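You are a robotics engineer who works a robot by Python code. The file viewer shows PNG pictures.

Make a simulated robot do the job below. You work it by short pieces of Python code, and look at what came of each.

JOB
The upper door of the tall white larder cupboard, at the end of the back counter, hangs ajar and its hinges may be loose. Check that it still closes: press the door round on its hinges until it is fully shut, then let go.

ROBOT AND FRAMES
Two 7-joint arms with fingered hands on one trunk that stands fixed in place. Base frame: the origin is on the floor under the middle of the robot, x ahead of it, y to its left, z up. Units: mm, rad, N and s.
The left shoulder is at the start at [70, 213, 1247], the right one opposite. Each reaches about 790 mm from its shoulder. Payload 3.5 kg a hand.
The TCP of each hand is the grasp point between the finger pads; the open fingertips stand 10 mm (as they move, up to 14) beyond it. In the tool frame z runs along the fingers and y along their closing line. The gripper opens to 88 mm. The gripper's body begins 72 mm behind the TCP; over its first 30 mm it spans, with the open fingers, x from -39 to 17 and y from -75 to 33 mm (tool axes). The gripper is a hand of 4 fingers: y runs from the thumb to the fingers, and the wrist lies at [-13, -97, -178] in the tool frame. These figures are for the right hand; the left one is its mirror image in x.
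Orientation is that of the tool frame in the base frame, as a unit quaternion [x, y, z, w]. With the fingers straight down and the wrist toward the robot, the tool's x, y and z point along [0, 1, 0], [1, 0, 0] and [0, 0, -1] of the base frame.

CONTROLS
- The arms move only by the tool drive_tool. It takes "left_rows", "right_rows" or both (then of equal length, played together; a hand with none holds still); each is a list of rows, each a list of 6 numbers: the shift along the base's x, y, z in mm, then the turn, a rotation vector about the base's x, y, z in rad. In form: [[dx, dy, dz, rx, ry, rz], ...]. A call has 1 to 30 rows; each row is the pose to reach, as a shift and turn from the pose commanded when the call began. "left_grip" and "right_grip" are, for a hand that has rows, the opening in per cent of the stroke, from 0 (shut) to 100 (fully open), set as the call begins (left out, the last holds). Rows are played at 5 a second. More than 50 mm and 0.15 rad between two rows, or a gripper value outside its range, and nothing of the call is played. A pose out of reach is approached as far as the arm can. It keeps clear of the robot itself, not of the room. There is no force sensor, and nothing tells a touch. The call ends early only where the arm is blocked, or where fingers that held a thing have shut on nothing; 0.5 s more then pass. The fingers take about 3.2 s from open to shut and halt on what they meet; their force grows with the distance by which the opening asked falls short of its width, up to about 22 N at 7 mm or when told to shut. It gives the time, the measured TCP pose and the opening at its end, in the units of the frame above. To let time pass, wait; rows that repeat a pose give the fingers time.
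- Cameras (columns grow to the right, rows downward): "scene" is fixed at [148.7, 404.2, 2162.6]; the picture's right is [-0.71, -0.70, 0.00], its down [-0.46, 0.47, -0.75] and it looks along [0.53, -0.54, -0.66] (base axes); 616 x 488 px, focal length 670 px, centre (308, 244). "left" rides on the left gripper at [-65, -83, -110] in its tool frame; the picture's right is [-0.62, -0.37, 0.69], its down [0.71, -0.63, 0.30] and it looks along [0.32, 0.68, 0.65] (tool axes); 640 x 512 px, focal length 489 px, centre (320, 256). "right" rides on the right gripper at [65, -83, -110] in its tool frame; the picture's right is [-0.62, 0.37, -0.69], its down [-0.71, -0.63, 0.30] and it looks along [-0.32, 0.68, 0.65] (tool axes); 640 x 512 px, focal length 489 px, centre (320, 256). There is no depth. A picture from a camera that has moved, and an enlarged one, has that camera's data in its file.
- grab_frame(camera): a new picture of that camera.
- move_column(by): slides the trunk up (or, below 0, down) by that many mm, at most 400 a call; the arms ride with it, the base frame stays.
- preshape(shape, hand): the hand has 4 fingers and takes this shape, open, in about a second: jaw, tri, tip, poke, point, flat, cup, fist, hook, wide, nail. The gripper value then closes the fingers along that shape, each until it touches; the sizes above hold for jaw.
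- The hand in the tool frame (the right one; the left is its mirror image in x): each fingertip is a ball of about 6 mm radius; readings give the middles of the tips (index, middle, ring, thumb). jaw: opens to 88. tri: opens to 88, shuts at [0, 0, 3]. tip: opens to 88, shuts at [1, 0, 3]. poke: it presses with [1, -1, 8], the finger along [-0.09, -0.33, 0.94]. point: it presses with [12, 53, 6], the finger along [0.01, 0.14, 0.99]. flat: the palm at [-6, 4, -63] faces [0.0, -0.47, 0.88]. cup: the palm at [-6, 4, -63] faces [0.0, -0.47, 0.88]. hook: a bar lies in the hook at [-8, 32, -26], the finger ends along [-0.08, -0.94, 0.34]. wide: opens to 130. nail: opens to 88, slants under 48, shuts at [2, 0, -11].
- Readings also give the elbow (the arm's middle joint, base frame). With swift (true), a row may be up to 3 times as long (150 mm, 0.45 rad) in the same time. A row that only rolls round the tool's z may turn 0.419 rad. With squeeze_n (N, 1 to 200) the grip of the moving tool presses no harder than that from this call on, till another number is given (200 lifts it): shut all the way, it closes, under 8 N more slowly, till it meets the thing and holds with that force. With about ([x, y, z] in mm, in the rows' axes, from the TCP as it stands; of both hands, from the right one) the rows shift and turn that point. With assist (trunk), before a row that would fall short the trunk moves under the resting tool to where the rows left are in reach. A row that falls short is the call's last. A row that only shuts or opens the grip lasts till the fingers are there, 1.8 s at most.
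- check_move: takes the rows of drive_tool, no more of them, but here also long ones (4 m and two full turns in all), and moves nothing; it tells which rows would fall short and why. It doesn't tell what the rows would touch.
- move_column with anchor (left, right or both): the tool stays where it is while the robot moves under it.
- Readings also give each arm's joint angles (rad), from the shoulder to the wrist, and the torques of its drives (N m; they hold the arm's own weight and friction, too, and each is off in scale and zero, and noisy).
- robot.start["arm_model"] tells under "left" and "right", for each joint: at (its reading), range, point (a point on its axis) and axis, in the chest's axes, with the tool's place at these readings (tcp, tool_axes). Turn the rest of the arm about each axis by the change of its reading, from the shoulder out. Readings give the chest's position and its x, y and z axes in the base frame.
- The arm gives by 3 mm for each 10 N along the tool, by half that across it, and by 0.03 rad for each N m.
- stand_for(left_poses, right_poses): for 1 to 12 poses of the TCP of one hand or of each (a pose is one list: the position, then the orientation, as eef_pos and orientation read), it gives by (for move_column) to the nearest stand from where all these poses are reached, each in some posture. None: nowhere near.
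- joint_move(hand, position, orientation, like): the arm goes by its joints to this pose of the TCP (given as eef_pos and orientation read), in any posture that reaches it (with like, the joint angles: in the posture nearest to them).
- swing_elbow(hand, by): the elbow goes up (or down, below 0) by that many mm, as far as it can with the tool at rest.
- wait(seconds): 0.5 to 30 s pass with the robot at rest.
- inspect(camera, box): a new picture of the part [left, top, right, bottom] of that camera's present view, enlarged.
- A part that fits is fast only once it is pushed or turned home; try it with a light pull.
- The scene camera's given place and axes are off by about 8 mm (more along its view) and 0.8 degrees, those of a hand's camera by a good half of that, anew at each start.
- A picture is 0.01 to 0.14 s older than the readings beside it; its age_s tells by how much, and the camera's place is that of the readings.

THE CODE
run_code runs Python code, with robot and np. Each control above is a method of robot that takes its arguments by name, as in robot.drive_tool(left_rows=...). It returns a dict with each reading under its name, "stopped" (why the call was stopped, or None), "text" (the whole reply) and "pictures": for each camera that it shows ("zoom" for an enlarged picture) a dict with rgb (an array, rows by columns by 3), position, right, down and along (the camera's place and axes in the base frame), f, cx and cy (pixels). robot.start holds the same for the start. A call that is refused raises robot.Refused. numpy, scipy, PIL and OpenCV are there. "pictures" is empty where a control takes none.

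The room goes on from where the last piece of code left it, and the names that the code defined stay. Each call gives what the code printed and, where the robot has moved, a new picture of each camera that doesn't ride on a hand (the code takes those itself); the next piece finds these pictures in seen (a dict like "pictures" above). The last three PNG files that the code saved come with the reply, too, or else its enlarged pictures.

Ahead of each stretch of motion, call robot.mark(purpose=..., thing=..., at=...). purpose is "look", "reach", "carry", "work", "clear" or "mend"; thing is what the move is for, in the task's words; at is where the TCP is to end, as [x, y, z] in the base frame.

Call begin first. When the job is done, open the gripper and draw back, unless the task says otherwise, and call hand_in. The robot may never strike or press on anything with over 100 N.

Request:
begin()

```text
The code runs in /workdir/runs/start0.
time_s: 0.0
left_eef_pos: [385.2, 129.4, 1605.5]
left_orientation: [0.706, 0.708, -0.001, 0.001]
left_finger_gap: 87.4
left_shape: jaw
left_fingertips: [[-5.5, 49.3, 2.0], [8.4, 49.1, 2.5], [22.7, 50.1, 0.8], [0.1, -50.5, 1.2]]
left_joint angles: [2.964, -0.03, 0.206, 0.44, -0.407, -1.909, 0.548]
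left_joint torques: [6.66, 2.07, -0.54, -3.26, 0.18, 0.43, 0.09]
left_elbow: [151.4, 195.2, 1530.6]
right_eef_pos: [396.6, -250.6, 1605.2]
right_orientation: [0.707, 0.707, 0.0, -0.001]
right_finger_gap: 87.6
right_shape: jaw
right_fingertips: [[5.0, 48.9, 2.1], [-9.9, 50.2, 2.6], [-23.4, 50.1, -0.1], [0.4, -50.5, 1.2]]
right_joint angles: [2.964, 0.024, -0.127, 0.459, 0.264, -1.871, -0.356]
right_joint torques: [7.1, -1.0, 0.06, -4.05, -0.07, 0.27, 0.01]
right_elbow: [148.1, -222.2, 1530.3]
trunk travel left (down, up): [-810.0, 30.0]
chest position: [1.7, 0.1, 1247.2]
chest axes: [[1.0, 0.0002, -0.002], [-0.0002, 1.0, 0.0003], [0.002, -0.0003, 1.0]]
at 0 s; pictures: scene
```

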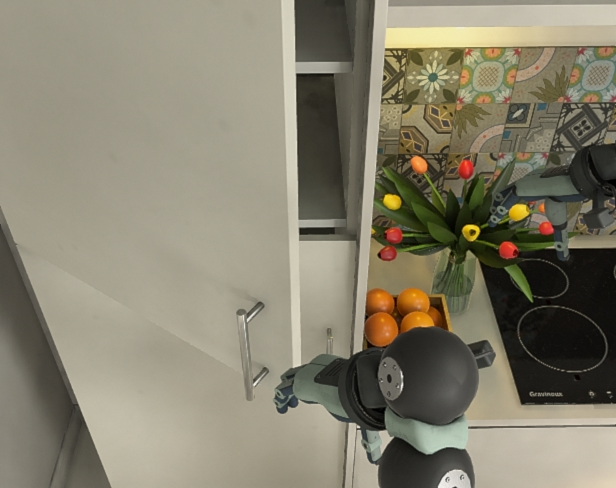

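```python
from PIL import Image
import json
print(robot.start.keys())
print(robot.start['text'])
print(robot.start['arm_model'])
P={}
for c in ['scene','left','right']:
    r=robot.grab_frame(camera=c)
    p=r['pictures'][c]; P[c]=p
    print(c,{k:v for k,v in p.items() if k!='rgb'})
    im=Image.fromarray(p['rgb'])
    im.resize((im.width*2,im.height*2),Image.LANCZOS).save(f'{c}0.png')
```

```text
dict_keys(['stopped', 'text', 'time_s', 'left_eef_pos', 'left_orientation', 'left_finger_gap', 'left_shape', 'left_fingertips', 'left_joint angles', 'left_joint torques', 'left_elbow', 'right_eef_pos', 'right_orientation', 'right_finger_gap', 'right_shape', 'right_fingertips', 'right_joint angles', 'right_joint torques', 'right_elbow', 'trunk travel left (down, up)', 'chest position', 'chest axes', 'pictures', 'arm_model'])
time_s: 0.0
left_eef_pos: [385.2, 129.4, 1605.5]
left_orientation: [0.706, 0.708, -0.001, 0.001]
left_finger_gap: 87.4
left_shape: jaw
left_fingertips: [[-5.5, 49.3, 2.0], [8.4, 49.1, 2.5], [22.7, 50.1, 0.8], [0.1, -50.5, 1.2]]
left_joint angles: [2.964, -0.03, 0.206, 0.44, -0.407, -1.909, 0.548]
left_joint torques: [6.66, 2.07, -0.54, -3.26, 0.18, 0.43, 0.09]
left_elbow: [151.4, 195.2, 1530.6]
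right_eef_pos: [396.6, -250.6, 1605.2]
right_orientation: [0.707, 0.707, 0.0, -0.001]
right_finger_gap: 87.6
right_shape: jaw
right_fingertips: [[5.0, 48.9, 2.1], [-9.9, 50.2, 2.6], [-23.4, 50.1, -0.1], [0.4, -50.5, 1.2]]
right_joint angles: [2.964, 0.024, -0.127, 0.459, 0.264, -1.871, -0.356]
right_joint torques: [7.1, -1.0, 0.06, -4.05, -0.07, 0.27, 0.01]
right_elbow: [148.1, -222.2, 1530.3]
trunk travel left (down, up): [-810.0, 30.0]
chest position: [1.7, 0.1, 1247.2]
chest axes: [[1.0, 0.0002, -0.002], [-0.0002, 1.0, 0.0003], [0.002, -0.0003, 1.0]]
{'left': {'at': [2.96409, -0.02915, 0.2063, 0.44052, -0.40701, -1.90939, 0.54891], 'range': [[-1.15192, 2.96706], [-0.40143, 2.56563], [-2.56563, 2.56563], [0.03491, 2.51327], [-1.46608, 1.46608], [-2.00713, 2.00713], [-3.00197, 3.00197]], 'point': [[67.6, 145.8, 0.2], [67.6, 213.2, 0.2], [83.0, 210.7, 87.4], [146.9, 198.8, 285.6], [249.9, 178.7, 482.9], [281.7, 143.1, 537.2], [315.0, 143.1, 493.4]], 'axis': [[0.0, -1.0, 0.0003], [-0.9846, 0.0001, 0.1746], [-0.1746, 0.0289, -0.9842], [0.2066, 0.9784, -0.0079], [-0.7963, 0.1729, 0.5796], [-0.4148, -0.8536, -0.3153], [-0.6048, -0.0002, 0.7964]], 'slides': [False, False, False, False, False, False, False], 'tcp': [379.3, 130.5, 359.8], 'tool_axes': [[-0.0009, 1.0, -0.0004], [1.0, 0.0009, 0.0038], [0.0038, -0.0004, -1.0]]}, 'right': {'at': [2.96427, 0.02478, -0.12776, 0.45815, 0.26267, -1.87152, -0.35675], 'range': [[-1.15192, 2.96706], [-0.40143, 2.56563], [-2.56563, 2.56563], [0.03491, 2.51327], [-1.46608, 1.46608], [-2.00713, 2.00713], [-3.00197, 3.00197]], 'point': [[67.6, -145.0, 0.3], [67.6, -212.5, 0.4], [83.0, -214.7, 87.5], [147.3, -223.5, 285.7], [254.5, -237.8, 481.3], [293.1, -261.9, 537.4], [326.4, -261.9, 493.6]], 'axis': [[0.0, -1.0, 0.0003], [0.9847, -0.0001,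 -0.1745], [0.1744, -0.0245, 0.9844], [0.1298, 0.9915, 0.0017], [0.7982, -0.1035, -0.5934], [-0.2781, -0.9372, -0.2107], [0.6041, -0.0001, -0.7969]], 'slides': [False, False, False, False, False, False, False], 'tcp': [390.5, -249.4, 359.9], 'tool_axes': [[-0.0002, 1.0, -0.0003], [1.0, 0.0002, 0.0029], [0.0029, -0.0003, -1.0]]}}
scene {'position': array([ 148.7,  404.2, 2162.6]), 'right': array([-0.7103, -0.7039,  0.    ]), 'down': array([-0.4618,  0.466 , -0.7547]), 'along': array([ 0.5313, -0.5361, -0.656 ]), 'f': 670.4, 'cx': 308.0, 'cy': 244.0, 'age_s': 0.052}
left {'position': array([ 302.3,   64.4, 1716. ]), 'right': array([-0.3682, -0.62  , -0.6929]), 'down': array([-0.6311,  0.7138, -0.3034]), 'along': array([ 0.6827,  0.3256, -0.6542]), 'f': 489.0, 'cx': 320.0, 'cy': 256.0, 'age_s': 0.024}
right {'position': array([ 312.9, -185.7, 1715.3]), 'right': array([ 0.3686, -0.6205,  0.6922]), 'down': array([-0.6305, -0.714 , -0.3043]), 'along': array([ 0.6831, -0.3243, -0.6544]), 'f': 489.0, 'cx': 320.0, 'cy': 256.0, 'age_s': 0.02}
at 0 s; pictures: scene0.png, left0.png, right0.png
```

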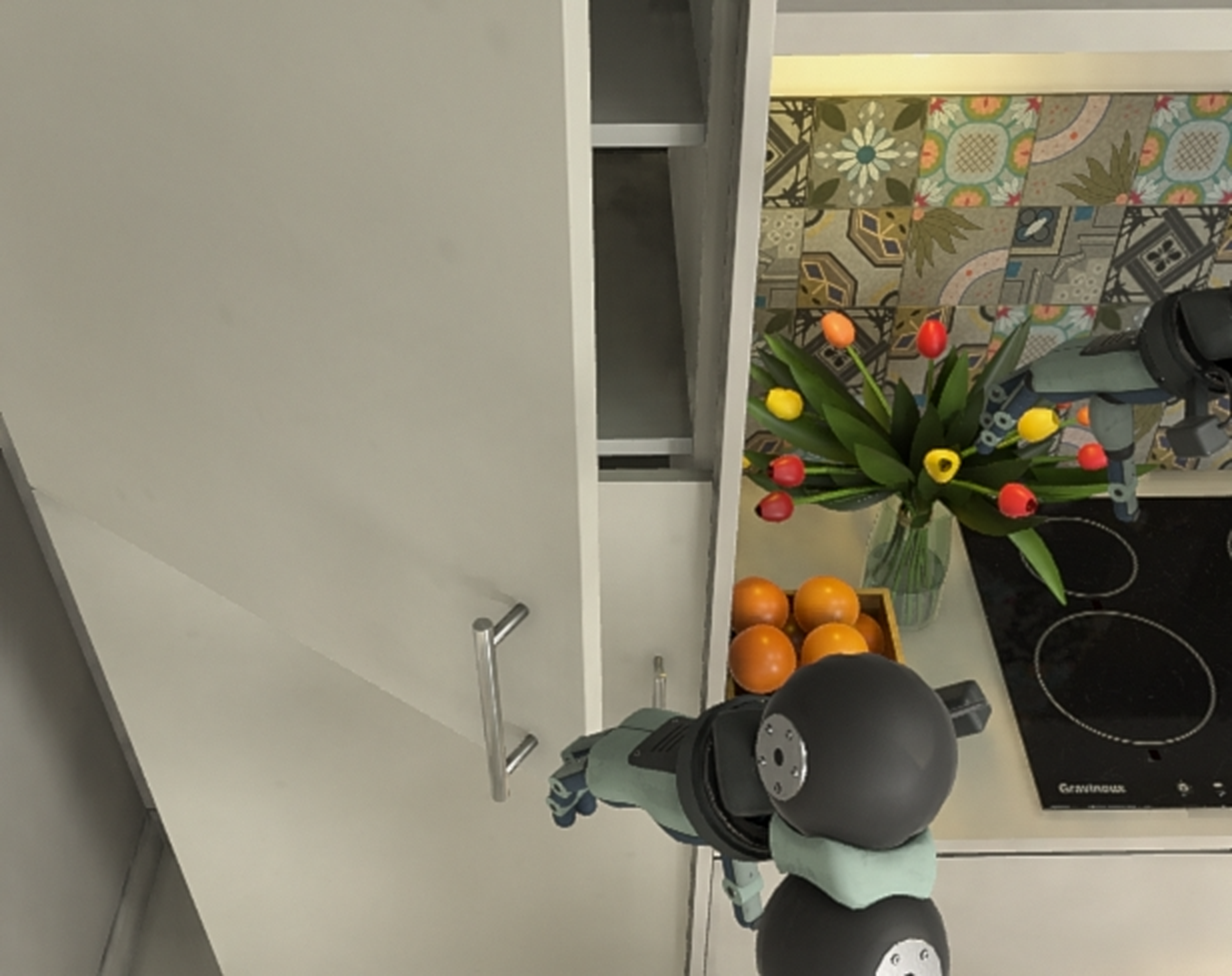

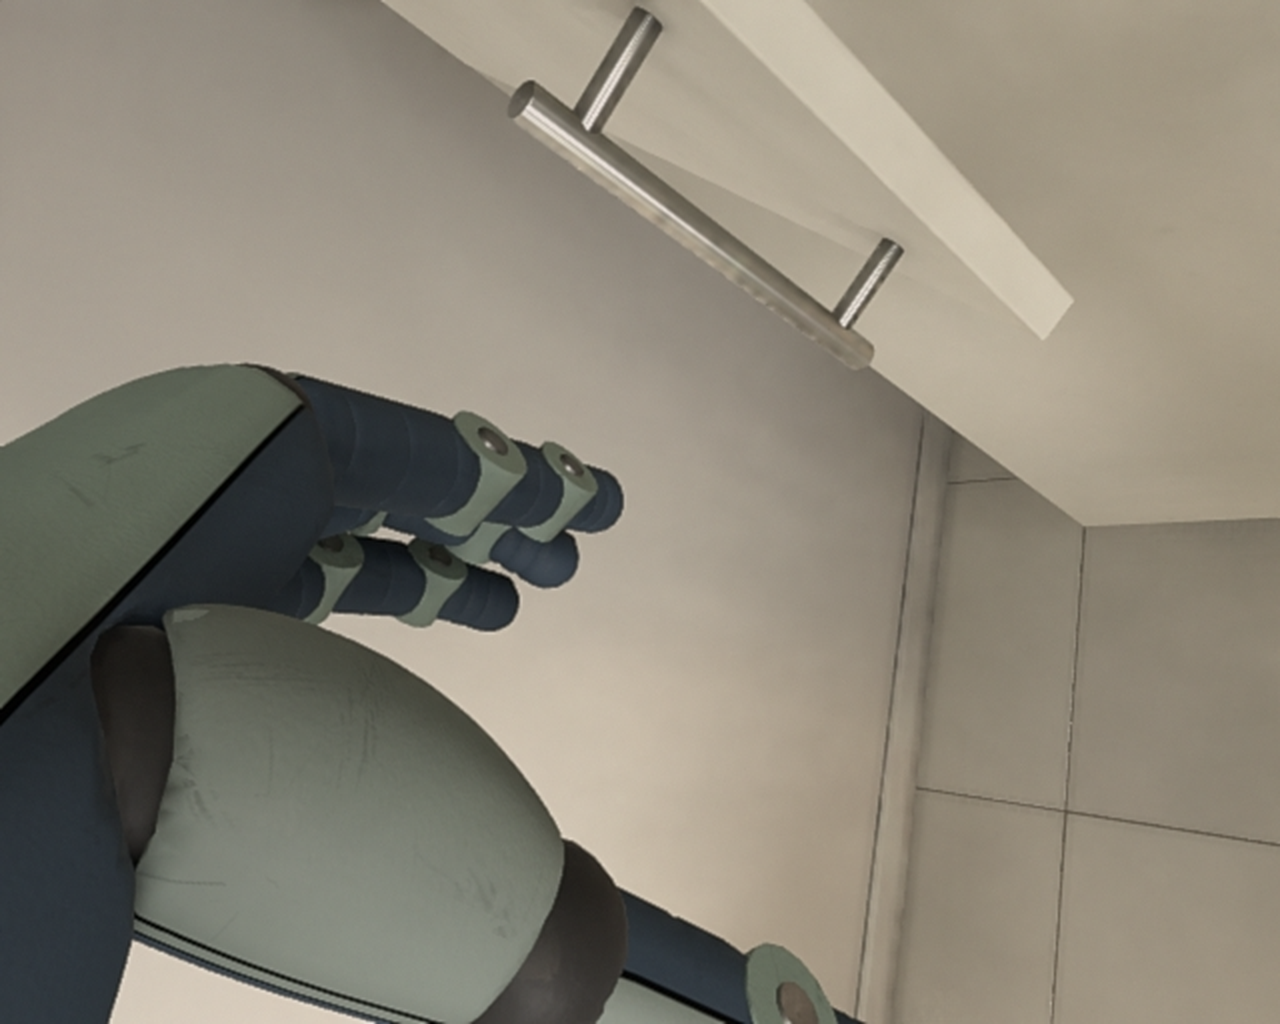

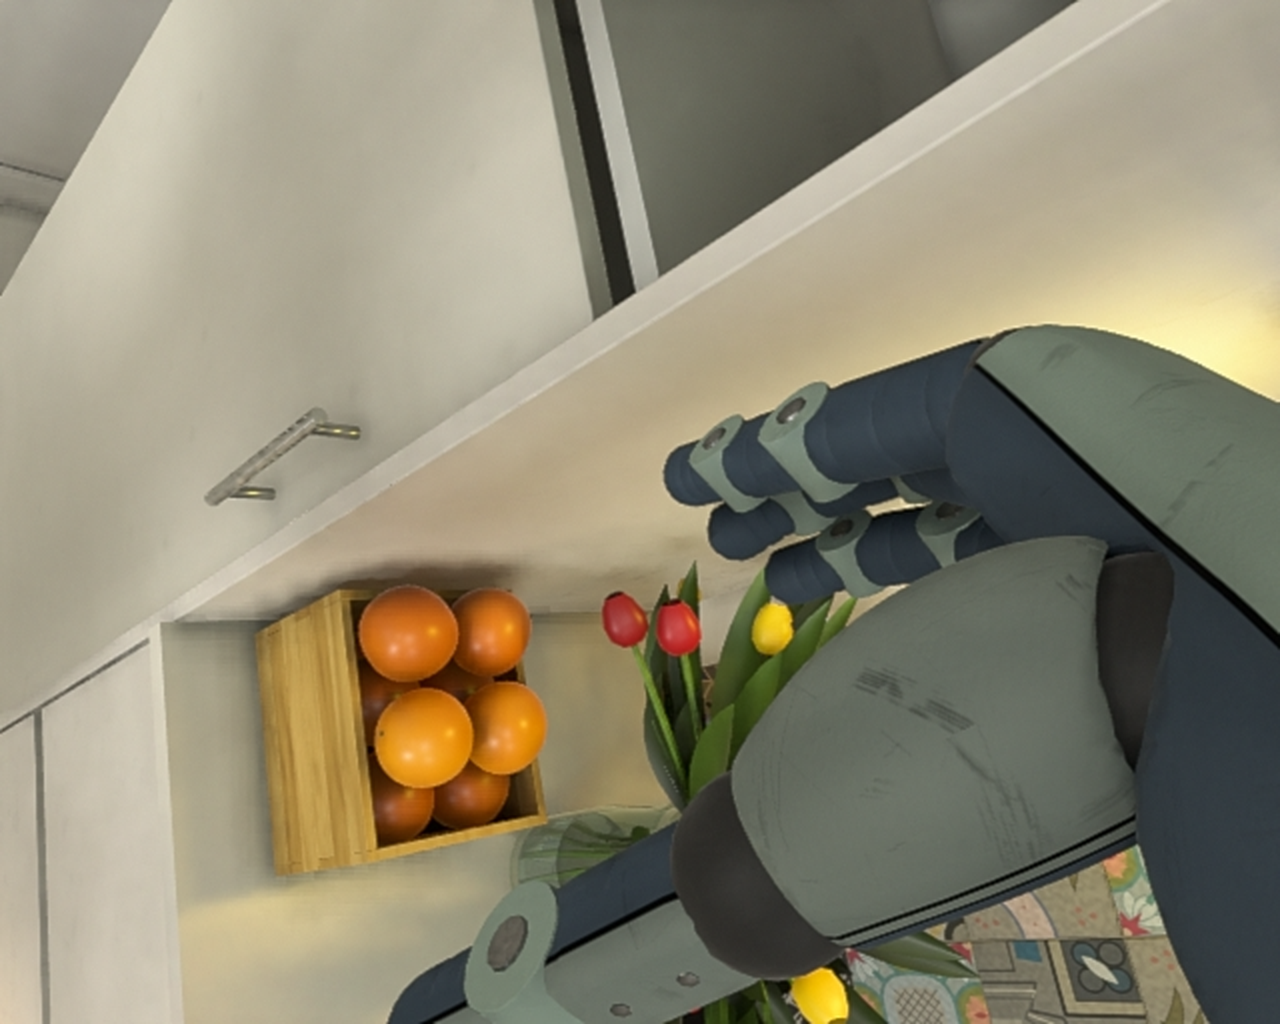

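```python
np.set_printoptions(precision=1,suppress=True)
def ray(p,u,v):
    d=np.array(p['along'])+np.array(p['right'])*(u-p['cx'])/p['f']+np.array(p['down'])*(v-p['cy'])/p['f']
    return np.array(p['position'],float),d/np.linalg.norm(d)
def tri(*rs):
    A=np.zeros((3,3));b=np.zeros(3)
    for o,d in rs:
        M=np.eye(3)-np.outer(d,d);A+=M;b+=M@o
    x=np.linalg.solve(A,b)
    return x,[round(float(np.linalg.norm(np.cross(x-o,d))),1) for o,d in rs]
def proj(p,X):
    d=np.array(X)-p['position']
    z=d@p['along']
    return np.array([p['cx']+p['f']*(d@p['right'])/z,p['cy']+p['f']*(d@p['down'])/z])
def atz(r,z):
    o,d=r;return o+d*(z-o[2])/d[2]
S,L,R_=P['scene'],P['left'],P['right']
def r2(p,u,v):return ray(p,u/2,v/2)
print('handle top',tri(r2(S,483,626),r2(L,522,100)))
print('handle bot',tri(r2(S,501,797),r2(L,866,357)))
print('upper post base',tri(r2(S,523,610),r2(L,648,16)))
print('lower post base',tri(r2(S,532,740),r2(L,893,246)))
print('low handle top',tri(r2(S,658,660),r2(R_,318,415)))
print('lower door top right',tri(r2(S,712,482),r2(R_,593,320)))
print('left idx',proj(S,[385.2+49.3,129.4-5.5,1603.5])*2,'thumb',proj(S,[385.2-50.5,129.4,1604])*2)
print('right idx',proj(S,[396.6+49.3,-250.6+5.0,1603.5])*2,'thumb',proj(S,[396.6-50.5,-250.6,1604])*2)
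for z in [1350,1380,1400,1420]:
    print(z,'hinge bottom',atz(r2(S,33,488),z),'door corner',atz(r2(L,1044,339),z),atz(r2(L,1074,300),z),'lowdoor top',atz(r2(S,600,481),z),atz(r2(S,712,482),z),atz(r2(R_,593,320),z),atz(r2(R_,533,0),z))
print('floor corner',atz(r2(L,1085,526),0),atz(r2(L,1085,526),100))
z=robot.inspect(camera='scene',box=[200,180,400,440])
z=robot.inspect(camera='scene',box=[0,170,160,330])
z=robot.inspect(camera='scene',box=[270,0,420,260])
```

```text
handle top (array([ 569.7,   88.2, 1600.3]), [4.4, 4.4])
handle bot (array([ 566.1,   86.9, 1436.3]), [7.5, 7.5])
upper post base (array([ 579.4,   50.2, 1578.9]), [3.9, 3.9])
lower post base (array([ 576.5,   50.5, 1453.4]), [7.1, 7.1])
low handle top (array([ 700.9, -218. , 1210.2]), [14.7, 14.7])
lower door top right (array([ 693.7, -261.7, 1418.2]), [5.0, 5.0])
left idx [604.6 807.4] thumb [750.2 942.4]
right idx [994.3 460.2] thumb [1138.9  529.2]
1350 hinge bottom [1189.4  119.3 1350. ] door corner [ 567.4   41.  1350. ] [ 570.3   21.8 1350. ] lowdoor top [ 824.4 -256.5 1350. ] [ 749.5 -328.7 1350. ] [ 772.  -275.5 1350. ] [ 935.5 -110.6 1350. ]
1380 hinge bottom [1151.   129.8 1380. ] door corner [ 545.6   42.9 1380. ] [ 548.4   25.3 1380. ] lowdoor top [ 799.4 -232.1 1380. ] [ 727.3 -301.6 1380. ] [ 734.3 -268.1 1380. ] [ 884.3 -116.8 1380. ]
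1400 hinge bottom [1125.4  136.8 1400. ] door corner [ 531.2   44.2 1400. ] [ 533.7   27.6 1400. ] lowdoor top [ 782.8 -215.8 1400. ] [ 712.5 -283.6 1400. ] [ 709.2 -263.2 1400. ] [ 850.3 -120.9 1400. ]
1420 hinge bottom [1099.8  143.8 1420. ] door corner [ 516.7   45.4 1420. ] [ 519.1   30.  1420. ] lowdoor top [ 766.2 -199.5 1420. ] [ 697.7 -265.5 1420. ] [ 684.  -258.3 1420. ] [ 816.2 -125.  1420. ]
floor corner [1194.2  159.     0. ] [1142.2  153.5  100. ]
at 0 s; pictures: 005_zoom.png, 006_zoom.png, 007_zoom.png
```

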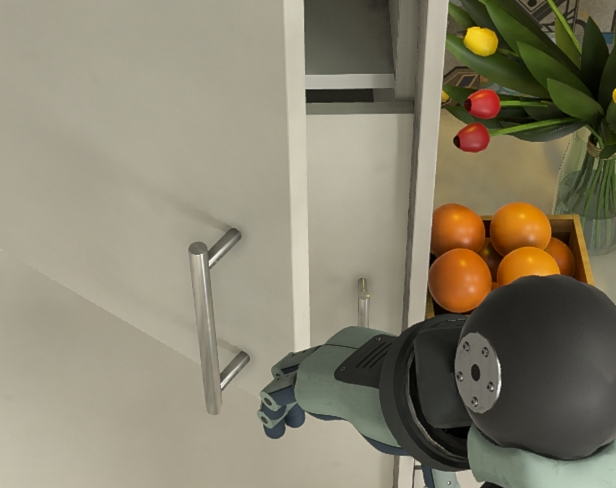

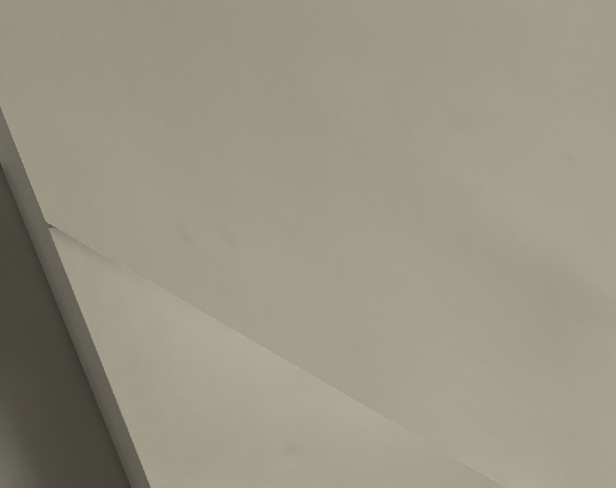

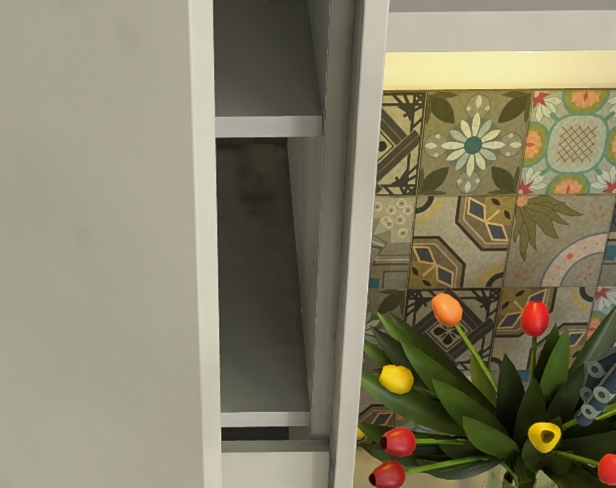

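```python
Z={}
def zoom(name,cam,box,scale=2):
    r=robot.inspect(camera=cam,box=box);p=r['pictures']['zoom'];Z[name]=p
    im=Image.fromarray(p['rgb']);im=im.resize((im.width*scale,im.height*scale),Image.LANCZOS);im.save(name+'.png')
    print(name,p['rgb'].shape,{k:v for k,v in p.items() if k in('f','cx','cy')})
    return p
zoom('sA','scene',[220,290,410,480])
zoom('sB','scene',[470,160,616,276])
zoom('sC','scene',[280,180,400,275])
np.set_printoptions(precision=4,suppress=True)
print({k:v for k,v in Z['sA'].items() if k!='rgb'})
```

```text
sA (488, 616, 3) {'f': 1721.8, 'cx': 290.0, 'cy': -118.1}
sB (488, 616, 3) {'f': 2820.2, 'cx': -679.7, 'cy': 353.4}
sC (488, 616, 3) {'f': 3441.3, 'cx': 143.7, 'cy': 328.7}
{'position': array([ 148.7,  404.2, 2162.6]), 'right': array([-0.7103, -0.7039,  0.    ]), 'down': array([-0.4618,  0.466 , -0.7547]), 'along': array([ 0.5313, -0.5361, -0.656 ]), 'f': 1721.8, 'cx': 290.0, 'cy': -118.1, 'age_s': 0.052}
at 0 s; pictures: sA.png, sB.png, sC.png
```

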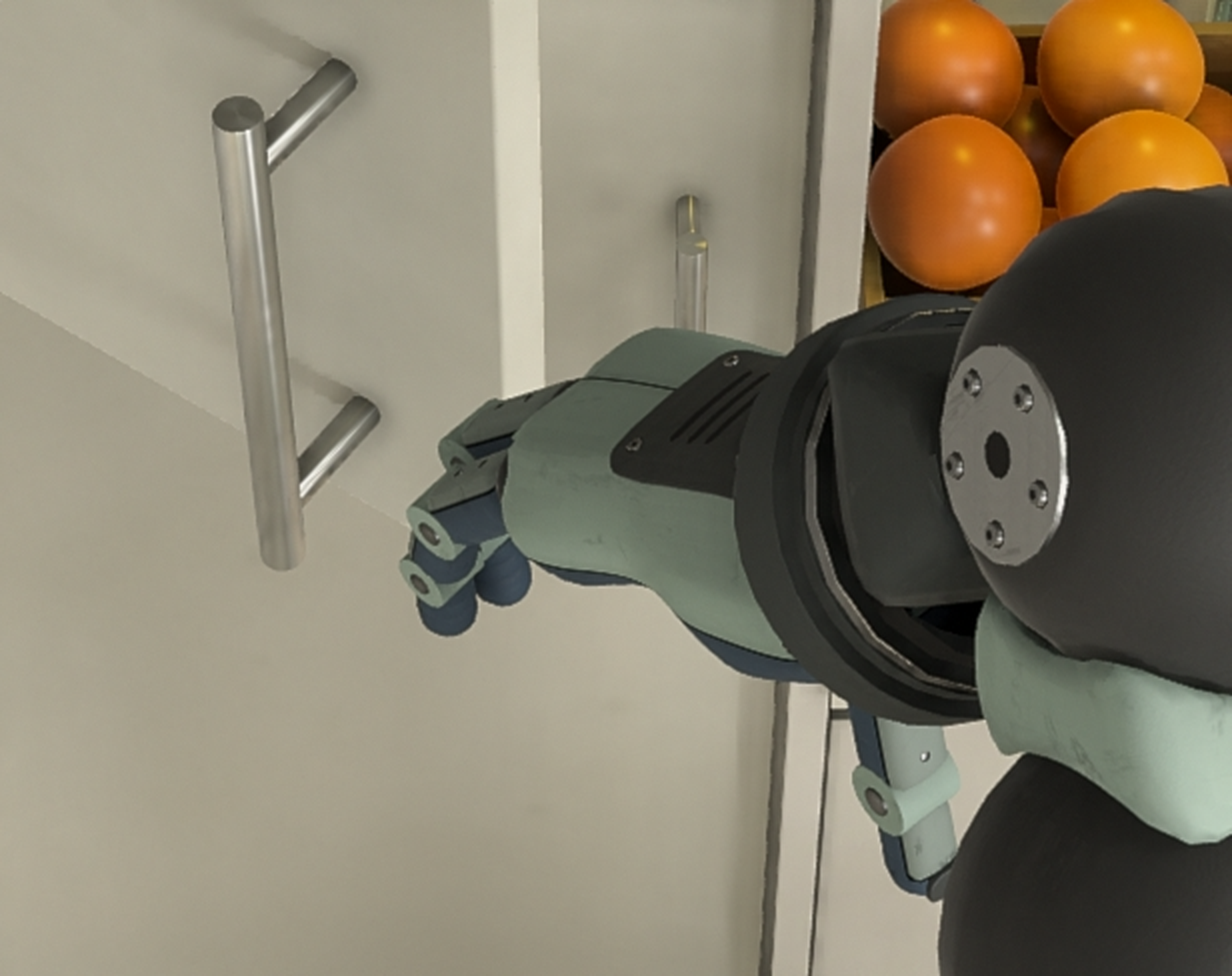

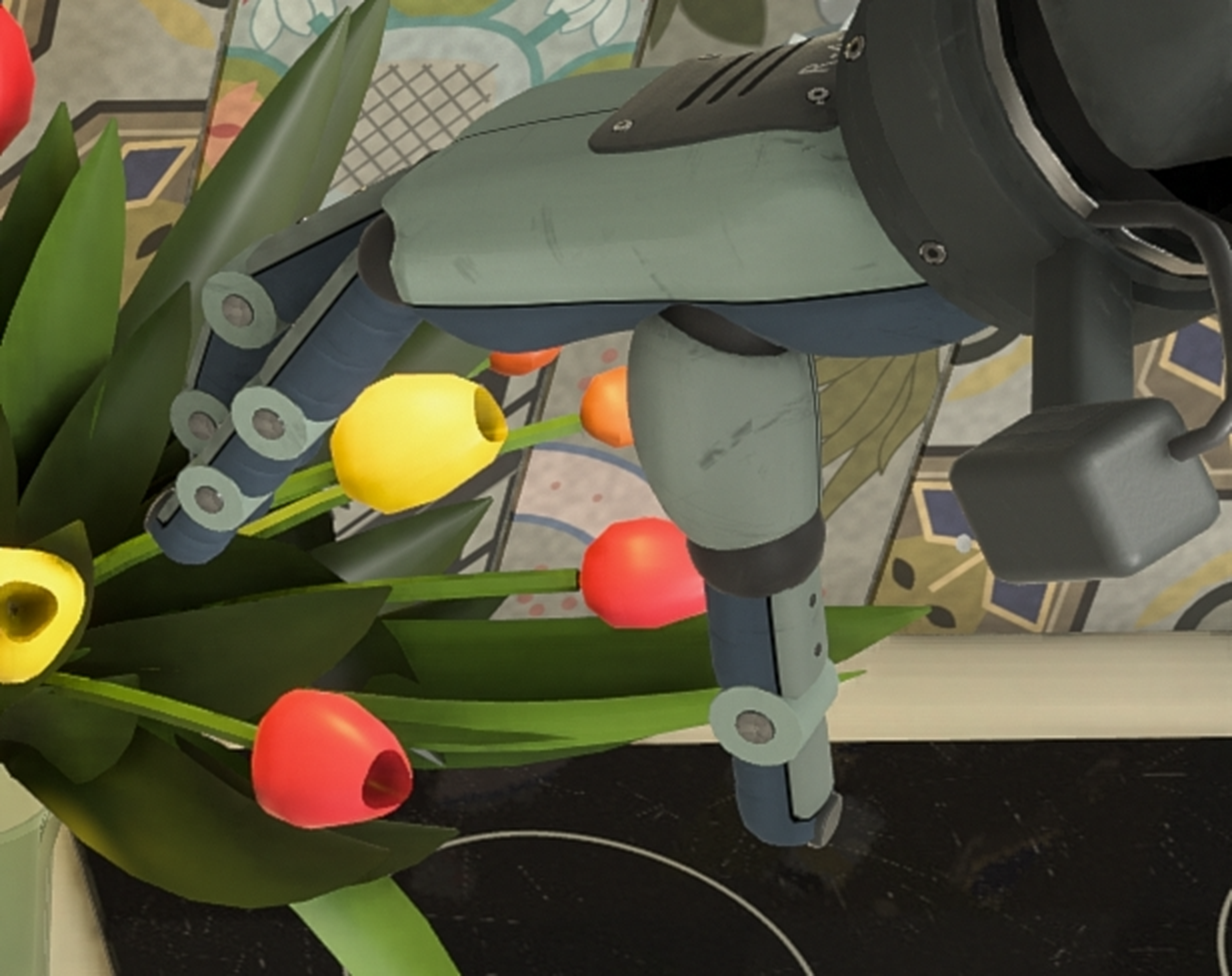

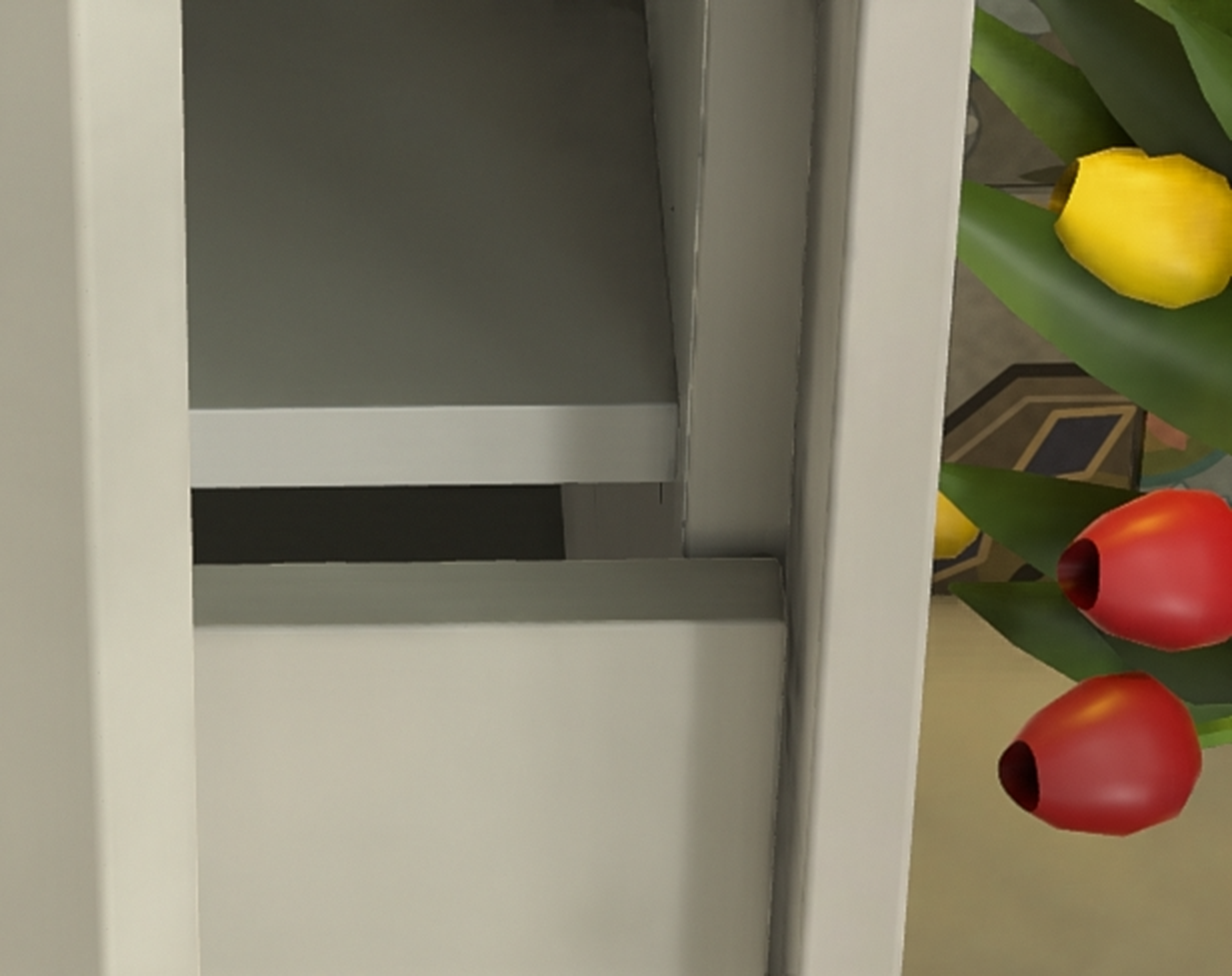

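```python
zoom('lA','left',[240,0,560,256])
zoom('rA','right',[70,100,340,330])
zoom('sD','scene',[0,190,130,488])
```

```text
lA (512, 640, 3) {'f': 977.9, 'cx': 160.0, 'cy': 512.0}
rA (512, 640, 3) {'f': 1088.5, 'cx': 576.0, 'cy': 347.3}
sD (488, 616, 3) {'f': 1097.8, 'cx': 504.4, 'cy': 88.4}
at 0 s; pictures: lA.png, rA.png, sD.png
```

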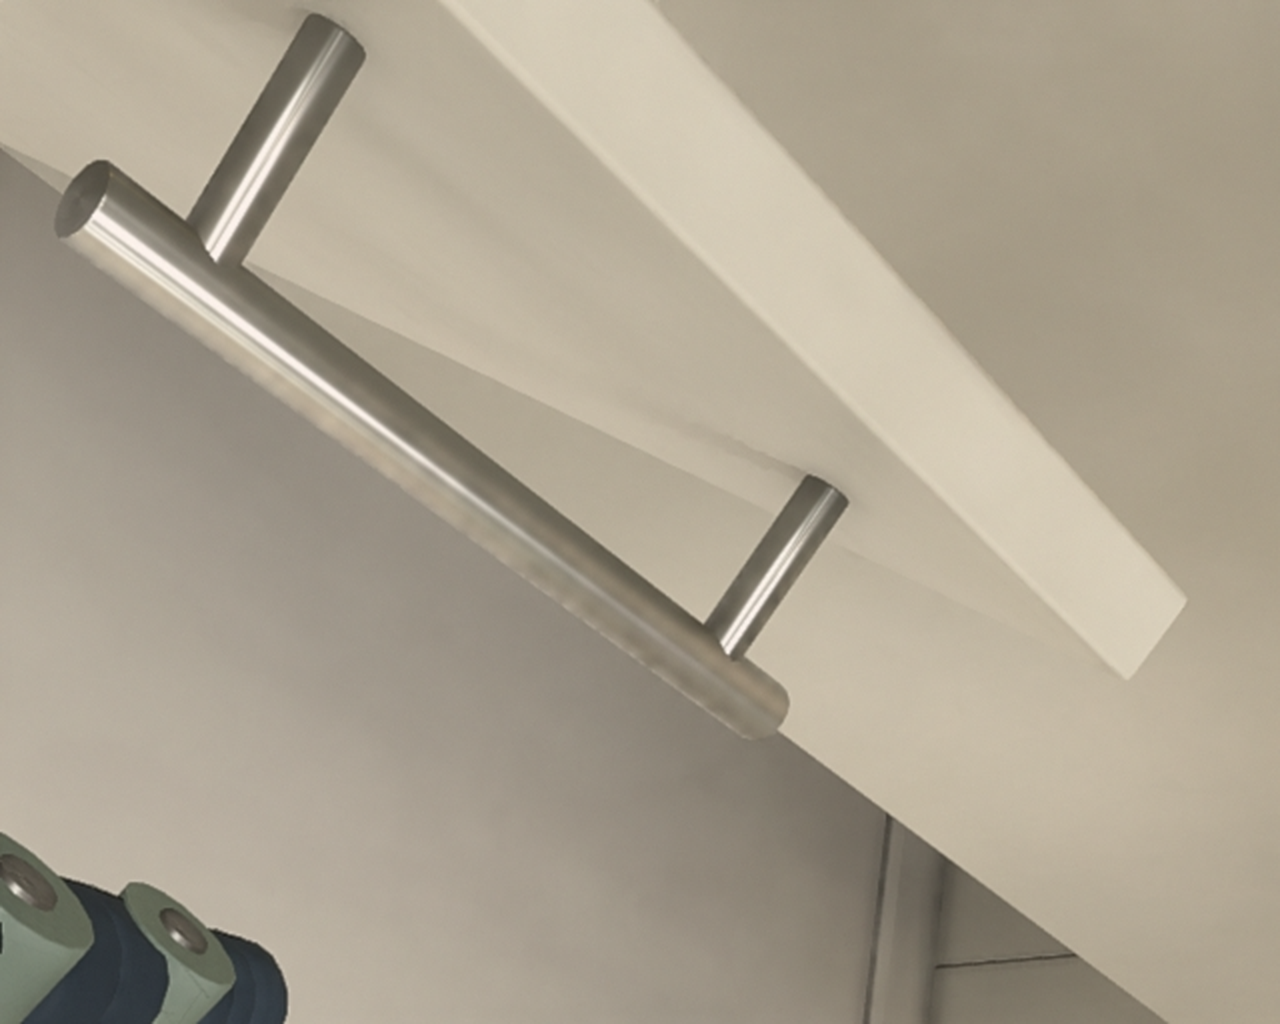

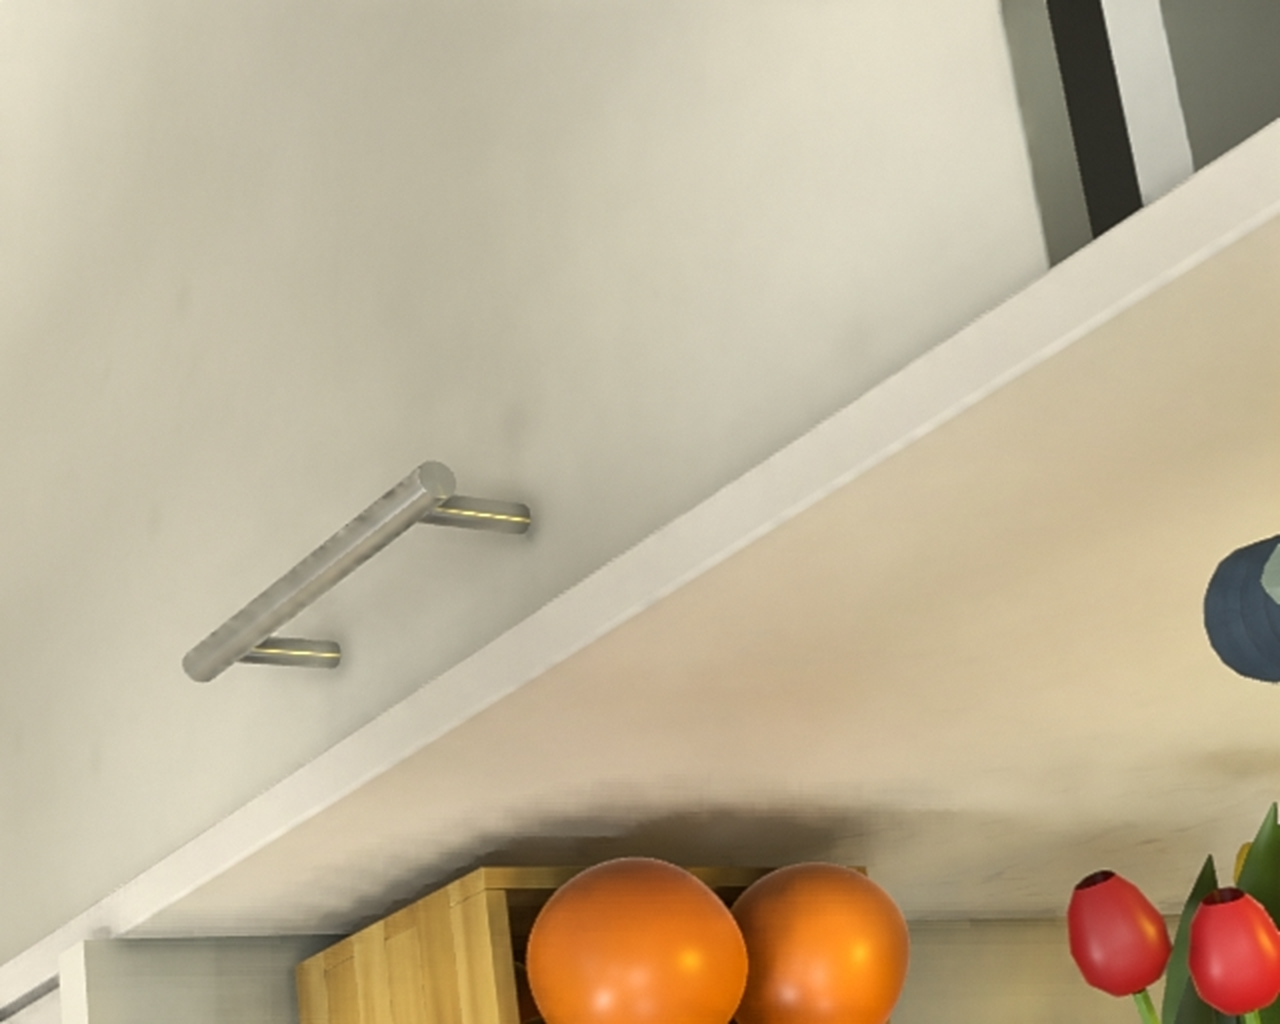

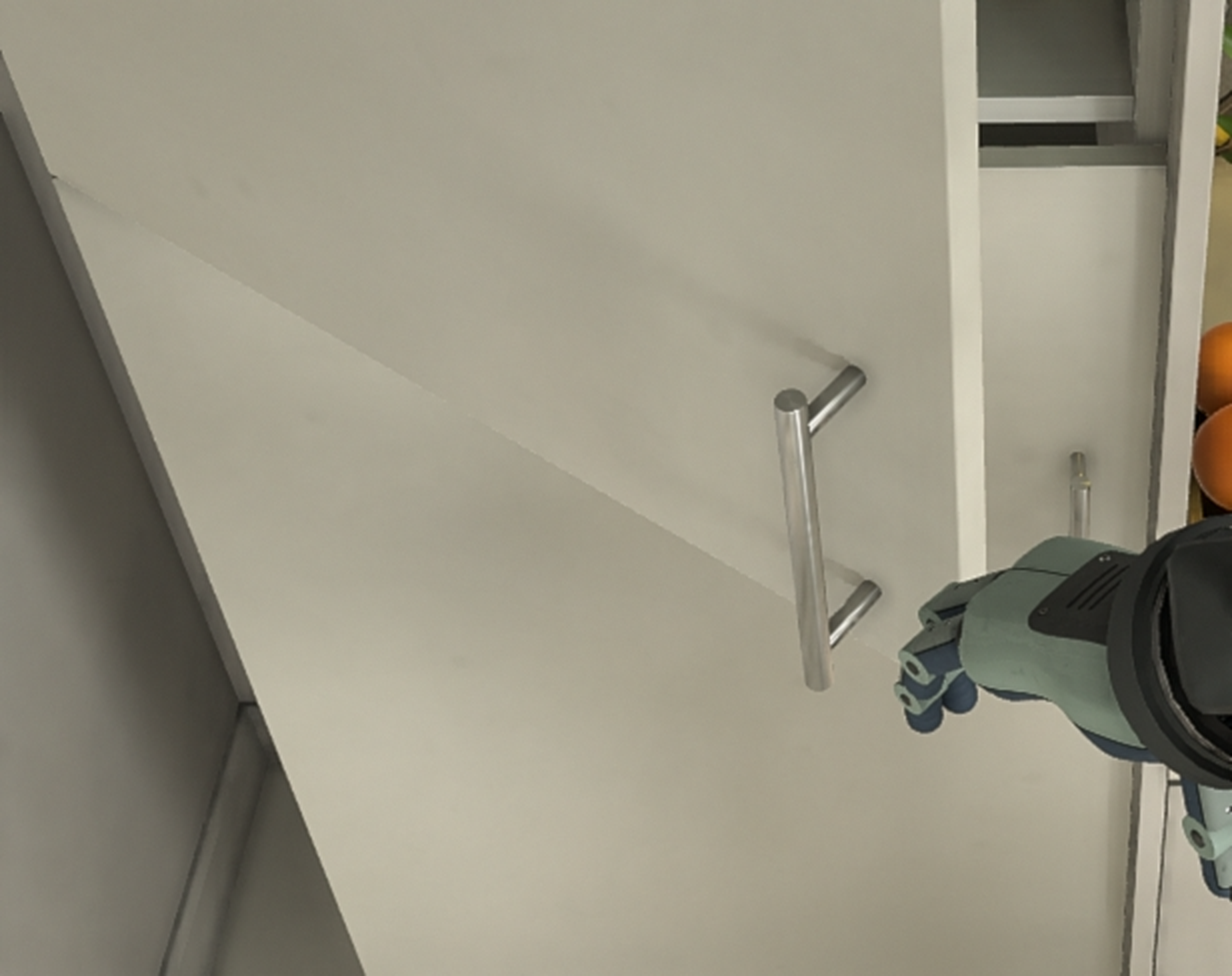

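```python
from scipy.spatial.transform import Rotation as Rot
from scipy.optimize import least_squares
st=robot.start
def tips(r,h):
    return np.array(r[h+'_eef_pos'])+Rot.from_quat(r[h+'_orientation']).apply(np.array(r[h+'_fingertips']))
TL,TR=tips(st,'left'),tips(st,'right')
Z['s']=S;Z['l']=L;Z['r']=R_
names=['hx','hy','psi','th','W','t','z0','hs','ho','hz0','hz1','pz0','pz1','lz1','lpz1','sp_s','sp_n','sp_t','zb','ex','ey','ls']
x0=dict(hx=1110,hy=140,psi=np.radians(225),th=np.radians(35),W=595,t=18,z0=1400,hs=550,ho=38,hz0=1436,hz1=1600,pz0=1453,pz1=1579,lz1=1240,lpz1=1220,sp_s=600,sp_n=20,sp_t=18,zb=100,ex=0,ey=0,ls=550)
def cam(p,c):
    # c: errors in the camera's own axes
    B=np.array([p['right'],p['down'],p['along']]).T
    B2=B@Rot.from_rotvec(c[3:]).as_matrix()
    q=dict(p);q['position']=np.array(p['position'])+B@c[:3];q['right'],q['down'],q['along']=B2.T
    return q
ez=np.array([0,0,1.])
def frames(m,th=None):
    th=m['th'] if th is None else th
    H=np.array([m['hx'],m['hy'],0]);u=np.array([np.cos(m['psi']),np.sin(m['psi']),0]);n=np.cross(u,ez)
    a=m['psi']-th;ud=np.array([np.cos(a),np.sin(a),0]);nd=np.cross(ud,ez)
    C=lambda s,o,z:H+u*s+n*o+ez*z
    k=th/m['th']
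    D=lambda s,o,z:H+(u*m['ex']+n*m['ey'])*k+ud*s+nd*o+ez*z
    return C,D
def obs(m):
    C,D=frames(m);W,t,z0=m['W'],m['t'],m['z0'];zl=z0-3
    pts=[('sA',447,606,TL[2],1.5),('sA',503,577,TL[1],1.5),('sA',915,866,TL[3],2.5),('sB',196,528,TR[0],1.5),('sB',785,805,TR[3],2),
     ('l',592,499,TL[0],5),('l',548,558,TL[1],5),('l',489,601,TL[2],5),('r',697,474,TR[0],5),('r',738,529,TR[1],5),('r',797,572,TR[2],5),
     ('sA',238,114,D(m['hs'],m['ho'],m['hz1']),.5),('lA',82,198,D(m['hs'],m['ho'],m['hz1']),.7),
     ('sA',283,555,D(m['hs'],m['ho'],m['hz0']),1),('lA',765,710,D(m['hs'],m['ho'],m['hz0']),1.5),
     ('sA',340,76,D(m['hs'],0,m['pz1']),1),('lA',337,38,D(m['hs'],0,m['pz1']),1),
     ('sA',365,412,D(m['hs'],0,m['pz0']),1),('lA',828,491,D(m['hs'],0,m['pz0']),1),
     ('lA',1128,680,D(W,0,z0),.7),('lA',1187,600,D(W,-t,z0),.7),('sD',54,176,D(0,0,z0),1.5),('sD',54,179,C(0,0,zl),1),
     ('sC',784,620,C(W,0,zl),.5),('sC',778,558,C(W,-t,zl),.5),
     ('sA',692,244,C(m['ls'],m['ho'],m['lz1']),.6),('rA',436,480,C(m['ls'],m['ho'],m['lz1']),.6),
     ('sA',687,204,C(m['ls'],0,m['lpz1']),1),('rA',524,519,C(m['ls'],0,m['lpz1']),1),
     ('rA',200,665,C(m['ls'],m['ho'],m['lz1']-m['hz1']+m['hz0']),1),('rA',335,654,C(m['ls'],0,m['lpz1']-m['pz1']+m['pz0']),1)]
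    lines=[((D(W,0,z0),D(W,0,z0+200)),[('lA',441,0),('sA',490,0),('sA',502,390),('sC',72,0),('s',561,0)]),
     ((D(W,-t,z0),D(W,-t,z0+200)),[('lA',655,0),('sA',538,0),('sA',545,380),('sC',182,0),('s',588,0)]),
     ((D(0,0,z0),D(W,0,z0)),[('sA',0,292),('sA',240,430),('sA',400,525),('sD',400,374),('lA',250,266),('lA',770,512)]),
     ((C(0,0,200),C(0,0,zl)),[('sD',366,975),('lA',785,735),('lA',1168,1023),('l',1085,526)]),
     ((C(300,0,zl),C(W,0,zl)),[('sC',195,626),('rA',1001,0),('rA',1050,267),('r',533,0)]),
     ((C(300,-t,zl),C(W,-t,zl)),[('sC',195,565),('rA',1047,0),('rA',1094,238)]),
     ((C(m['sp_s'],m['sp_n'],1000),C(m['sp_s'],m['sp_n'],1500)),[('sC',861,0),('sC',803,970),('rA',1280,118),('rA',0,968),('s',751,0),('sA',773,970)]),
     ((C(m['sp_s']+m['sp_t'],m['sp_n'],1000),C(m['sp_s']+m['sp_t'],m['sp_n'],1500)),[('sC',975,0),('sC',903,970),('rA',1280,205),('rA',125,935),('s',776,0)]),
     ((C(0,0,m['zb']),C(W,0,m['zb'])),[('l',1085,526),('l',1280,517),('r',172,0),('r',0,295)])]
    return pts,lines
ci={'s':0,'l':1,'r':2}
extra=[]
def res(x,verbose=False):
    m=dict(zip(names,x[18:]));cs=x[:18].reshape(3,6)
    cams={k:cam(p,cs[ci[k[0]]]) for k,p in Z.items()}
    sc=lambda k:Z[k]['f']/(670.4 if k[0]=='s' else 489)
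    pts,lines=obs(m);r=[]
    for f in extra:
        a,b=f(m);pts+=a;lines+=b
    for k,u,v,X,s in pts:
        e=(proj(cams[k],X)-np.array([u,v])/2)/sc(k);r+=list(e/s)
        if verbose:print(k,u,v,e.round(1))
    for (A,B),os_ in lines:
        for k,u,v in os_:
            a,b=proj(cams[k],A),proj(cams[k],B);d=(b-a)/np.linalg.norm(b-a);w=np.array([u,v])/2-a
            e=(d[0]*w[1]-d[1]*w[0])/sc(k);r.append(e/.7)
            if verbose:print('line',k,u,v,round(e,1))
    r+=list(cs[0,:3]/[5,5,9])+list(cs[0,3:]/.009)
    for i in(1,2):r+=list(cs[i,:3]/[3,3,5])+list(cs[i,3:]/.005)
    r+=[m['ex']/6,m['ey']/6,(m['ls']-m['hs'])/4]
    return np.array(r)
sol=least_squares(res,np.r_[np.zeros(18),[x0[k] for k in names]],x_scale='jac',loss='soft_l1')
res(sol.x,True)
cov=np.linalg.inv(sol.jac.T@sol.jac);sd=np.sqrt(np.diag(cov))
M=dict(zip(names,sol.x[18:]));CS=sol.x[:18].reshape(3,6)
print(CS)
for k,s in zip(names,sd[18:]):print(k,round(M[k],3),round(s,3))
C,D=frames(M)
print(np.degrees([M['psi'],M['th']]),C(M['W'],0,0),D(M['W'],0,0),D(M['hs'],M['ho'],0))
```

```text
sA 447 606 [-0.5  1.6]
sA 503 577 [-0.4  0. ]
sA 915 866 [ 1.7 -0.5]
sB 196 528 [-0.6 -2.4]
sB 785 805 [ 0.7 -2.5]
l 592 499 [-0.9 -2.3]
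l 548 558 [-0.7 -3.2]
l 489 601 [ 2.  -0.4]
r 697 474 [-3.6  1.4]
r 738 529 [-0.5  0.6]
r 797 572 [-4.5  1.9]
sA 238 114 [-0.4  0.2]
lA 82 198 [ 0.1 -0.4]
sA 283 555 [-0.2 -0.4]
lA 765 710 [0.2 0.7]
sA 340 76 [ 0.1 -0.2]
lA 337 38 [ 0.8 -0.8]
sA 365 412 [ 0.2 -0.5]
lA 828 491 [ 0.7 -0.2]
lA 1128 680 [-0.4  0.7]
lA 1187 600 [ 0.7 -0.6]
sD 54 176 [-1.  -0.8]
sD 54 179 [-0.1 -1.4]
sC 784 620 [-0.   0.5]
sC 778 558 [-0.  0.]
sA 692 244 [-0.1  0.8]
rA 436 480 [ 0.1 -0.4]
sA 687 204 [0.2 0.1]
rA 524 519 [0.1 0.3]
rA 200 665 [0.2 0.1]
rA 335 654 [0.6 0.5]
line lA 441 0 0.5
line sA 490 0 -0.2
line sA 502 390 -0.3
line sC 72 0 -0.1
line s 561 0 -0.8
line lA 655 0 0.4
line sA 538 0 0.2
line sA 545 380 0.1
line sC 182 0 0.3
line s 588 0 0.2
line sA 0 292 0.1
line sA 240 430 0.0
line sA 400 525 0.5
line sD 400 374 -0.3
line lA 250 266 0.1
line lA 770 512 -0.3
line sD 366 975 -0.8
line lA 785 735 0.0
line lA 1168 1023 -0.0
line l 1085 526 0.5
line sC 195 626 -0.4
line rA 1001 0 -0.1
line rA 1050 267 -1.1
line r 533 0 2.7
line sC 195 565 0.3
line rA 1047 0 0.9
line rA 1094 238 -0.3
line sC 861 0 -0.2
line sC 803 970 -0.1
line rA 1280 118 0.2
line rA 0 968 -0.5
line s 751 0 0.3
line sA 773 970 -0.1
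line sC 975 0 0.1
line sC 903 970 0.2
line rA 1280 205 -0.1
line rA 125 935 0.3
line s 776 0 -0.3
line l 1085 526 0.5
line l 1280 517 0.2
line r 172 0 -82.9
line r 0 295 -0.1
[[-2.3306  0.8351 -8.1158 -0.0107  0.0067  0.0135]
 [ 1.3751 -1.7423 10.502   0.011  -0.0017  0.0013]
 [ 0.685   2.1621  0.9257  0.0122 -0.0089 -0.0034]]
hx 1106.626 6.79
hy 140.964 3.434
psi 3.913 0.006
th 0.603 0.005
W 583.524 4.718
t 17.222 0.435
z0 1409.863 3.352
hs 538.867 4.55
ho 37.073 0.661
hz0 1432.241 3.183
hz1 1596.88 1.578
pz0 1451.506 2.953
pz1 1577.209 1.812
lz1 1195.451 5.322
lpz1 1177.139 5.691
sp_s 587.842 4.799
sp_n 24.488 1.85
sp_t 16.595 0.658
zb 212.998 20.757
ex 0.223 1.474
ey 2.575 2.335
ls 540.129 4.505
[224.1865  34.5379] [ 688.1962 -265.7497    0.    ] [529.4027  44.8528   0.    ] [567.2142  88.8857   0.    ]
at 0 s; pictures: none, as the robot has not moved
```

```python
_obs=obs
def obs(m):
    pts,lines=_obs(m)
    lines[-1]=(lines[-1][0],lines[-1][1][:2])
    lines[3]=(lines[3][0],lines[3][1]+[('r',172,0),('r',0,295)])
    return pts,lines
sol=least_squares(res,sol.x,x_scale='jac',loss='soft_l1')
rr=res(sol.x);print(np.abs(rr).max(),np.sqrt((rr**2).mean()))
cov=np.linalg.inv(sol.jac.T@sol.jac);sd=np.sqrt(np.diag(cov))
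M=dict(zip(names,sol.x[18:]));CS=sol.x[:18].reshape(3,6)
print(CS)
for k,s in zip(names,sd[18:]):print(k,round(M[k],3),round(s,3))
C,D=frames(M)
print(np.degrees([M['psi'],M['th']]),C(M['W'],0,0),D(M['W'],0,0),D(M['hs'],M['ho'],0))
for s in(400,450,480,500):print(s,D(s,0,0),C(s,0,0))
```

```text
1.9211353166054275 0.5004930992033312
[[  1.3278   0.9071 -17.2902  -0.0086  -0.       0.0072]
 [  0.834   -4.2907   9.5639   0.0011   0.0012   0.0007]
 [ -1.9502   0.6216   1.974    0.0046   0.001    0.0061]]
hx 1115.185 5.776
hy 147.863 2.726
psi 3.929 0.004
th 0.611 0.004
W 591.848 4.134
t 17.224 0.433
z0 1405.325 2.943
hs 546.5 3.987
ho 37.444 0.599
hz0 1428.527 2.852
hz1 1595.469 1.52
pz0 1447.76 2.647
pz1 1575.433 1.719
lz1 1187.966 4.395
lpz1 1169.226 4.803
sp_s 595.959 4.177
sp_n 26.206 1.899
sp_t 16.729 0.679
zb 162.098 19.613
ex 0.296 1.319
ey 0.858 1.87
ls 547.798 3.783
[225.1268  35.0205] [ 697.6121 -271.5617    0.    ] [531.7034  44.4045   0.    ] [569.7768  89.2245   0.    ]
400 [720.5745  78.0688   0.    ] [ 832.9685 -135.605     0.    ]
450 [671.3503  69.2951   0.    ] [ 797.6915 -171.0385    0.    ]
480 [641.8158  64.0309   0.    ] [ 776.5252 -192.2986    0.    ]
500 [622.1261  60.5214   0.    ] [ 762.4144 -206.472     0.    ]
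at 0 s; pictures: none, as the robot has not moved
```

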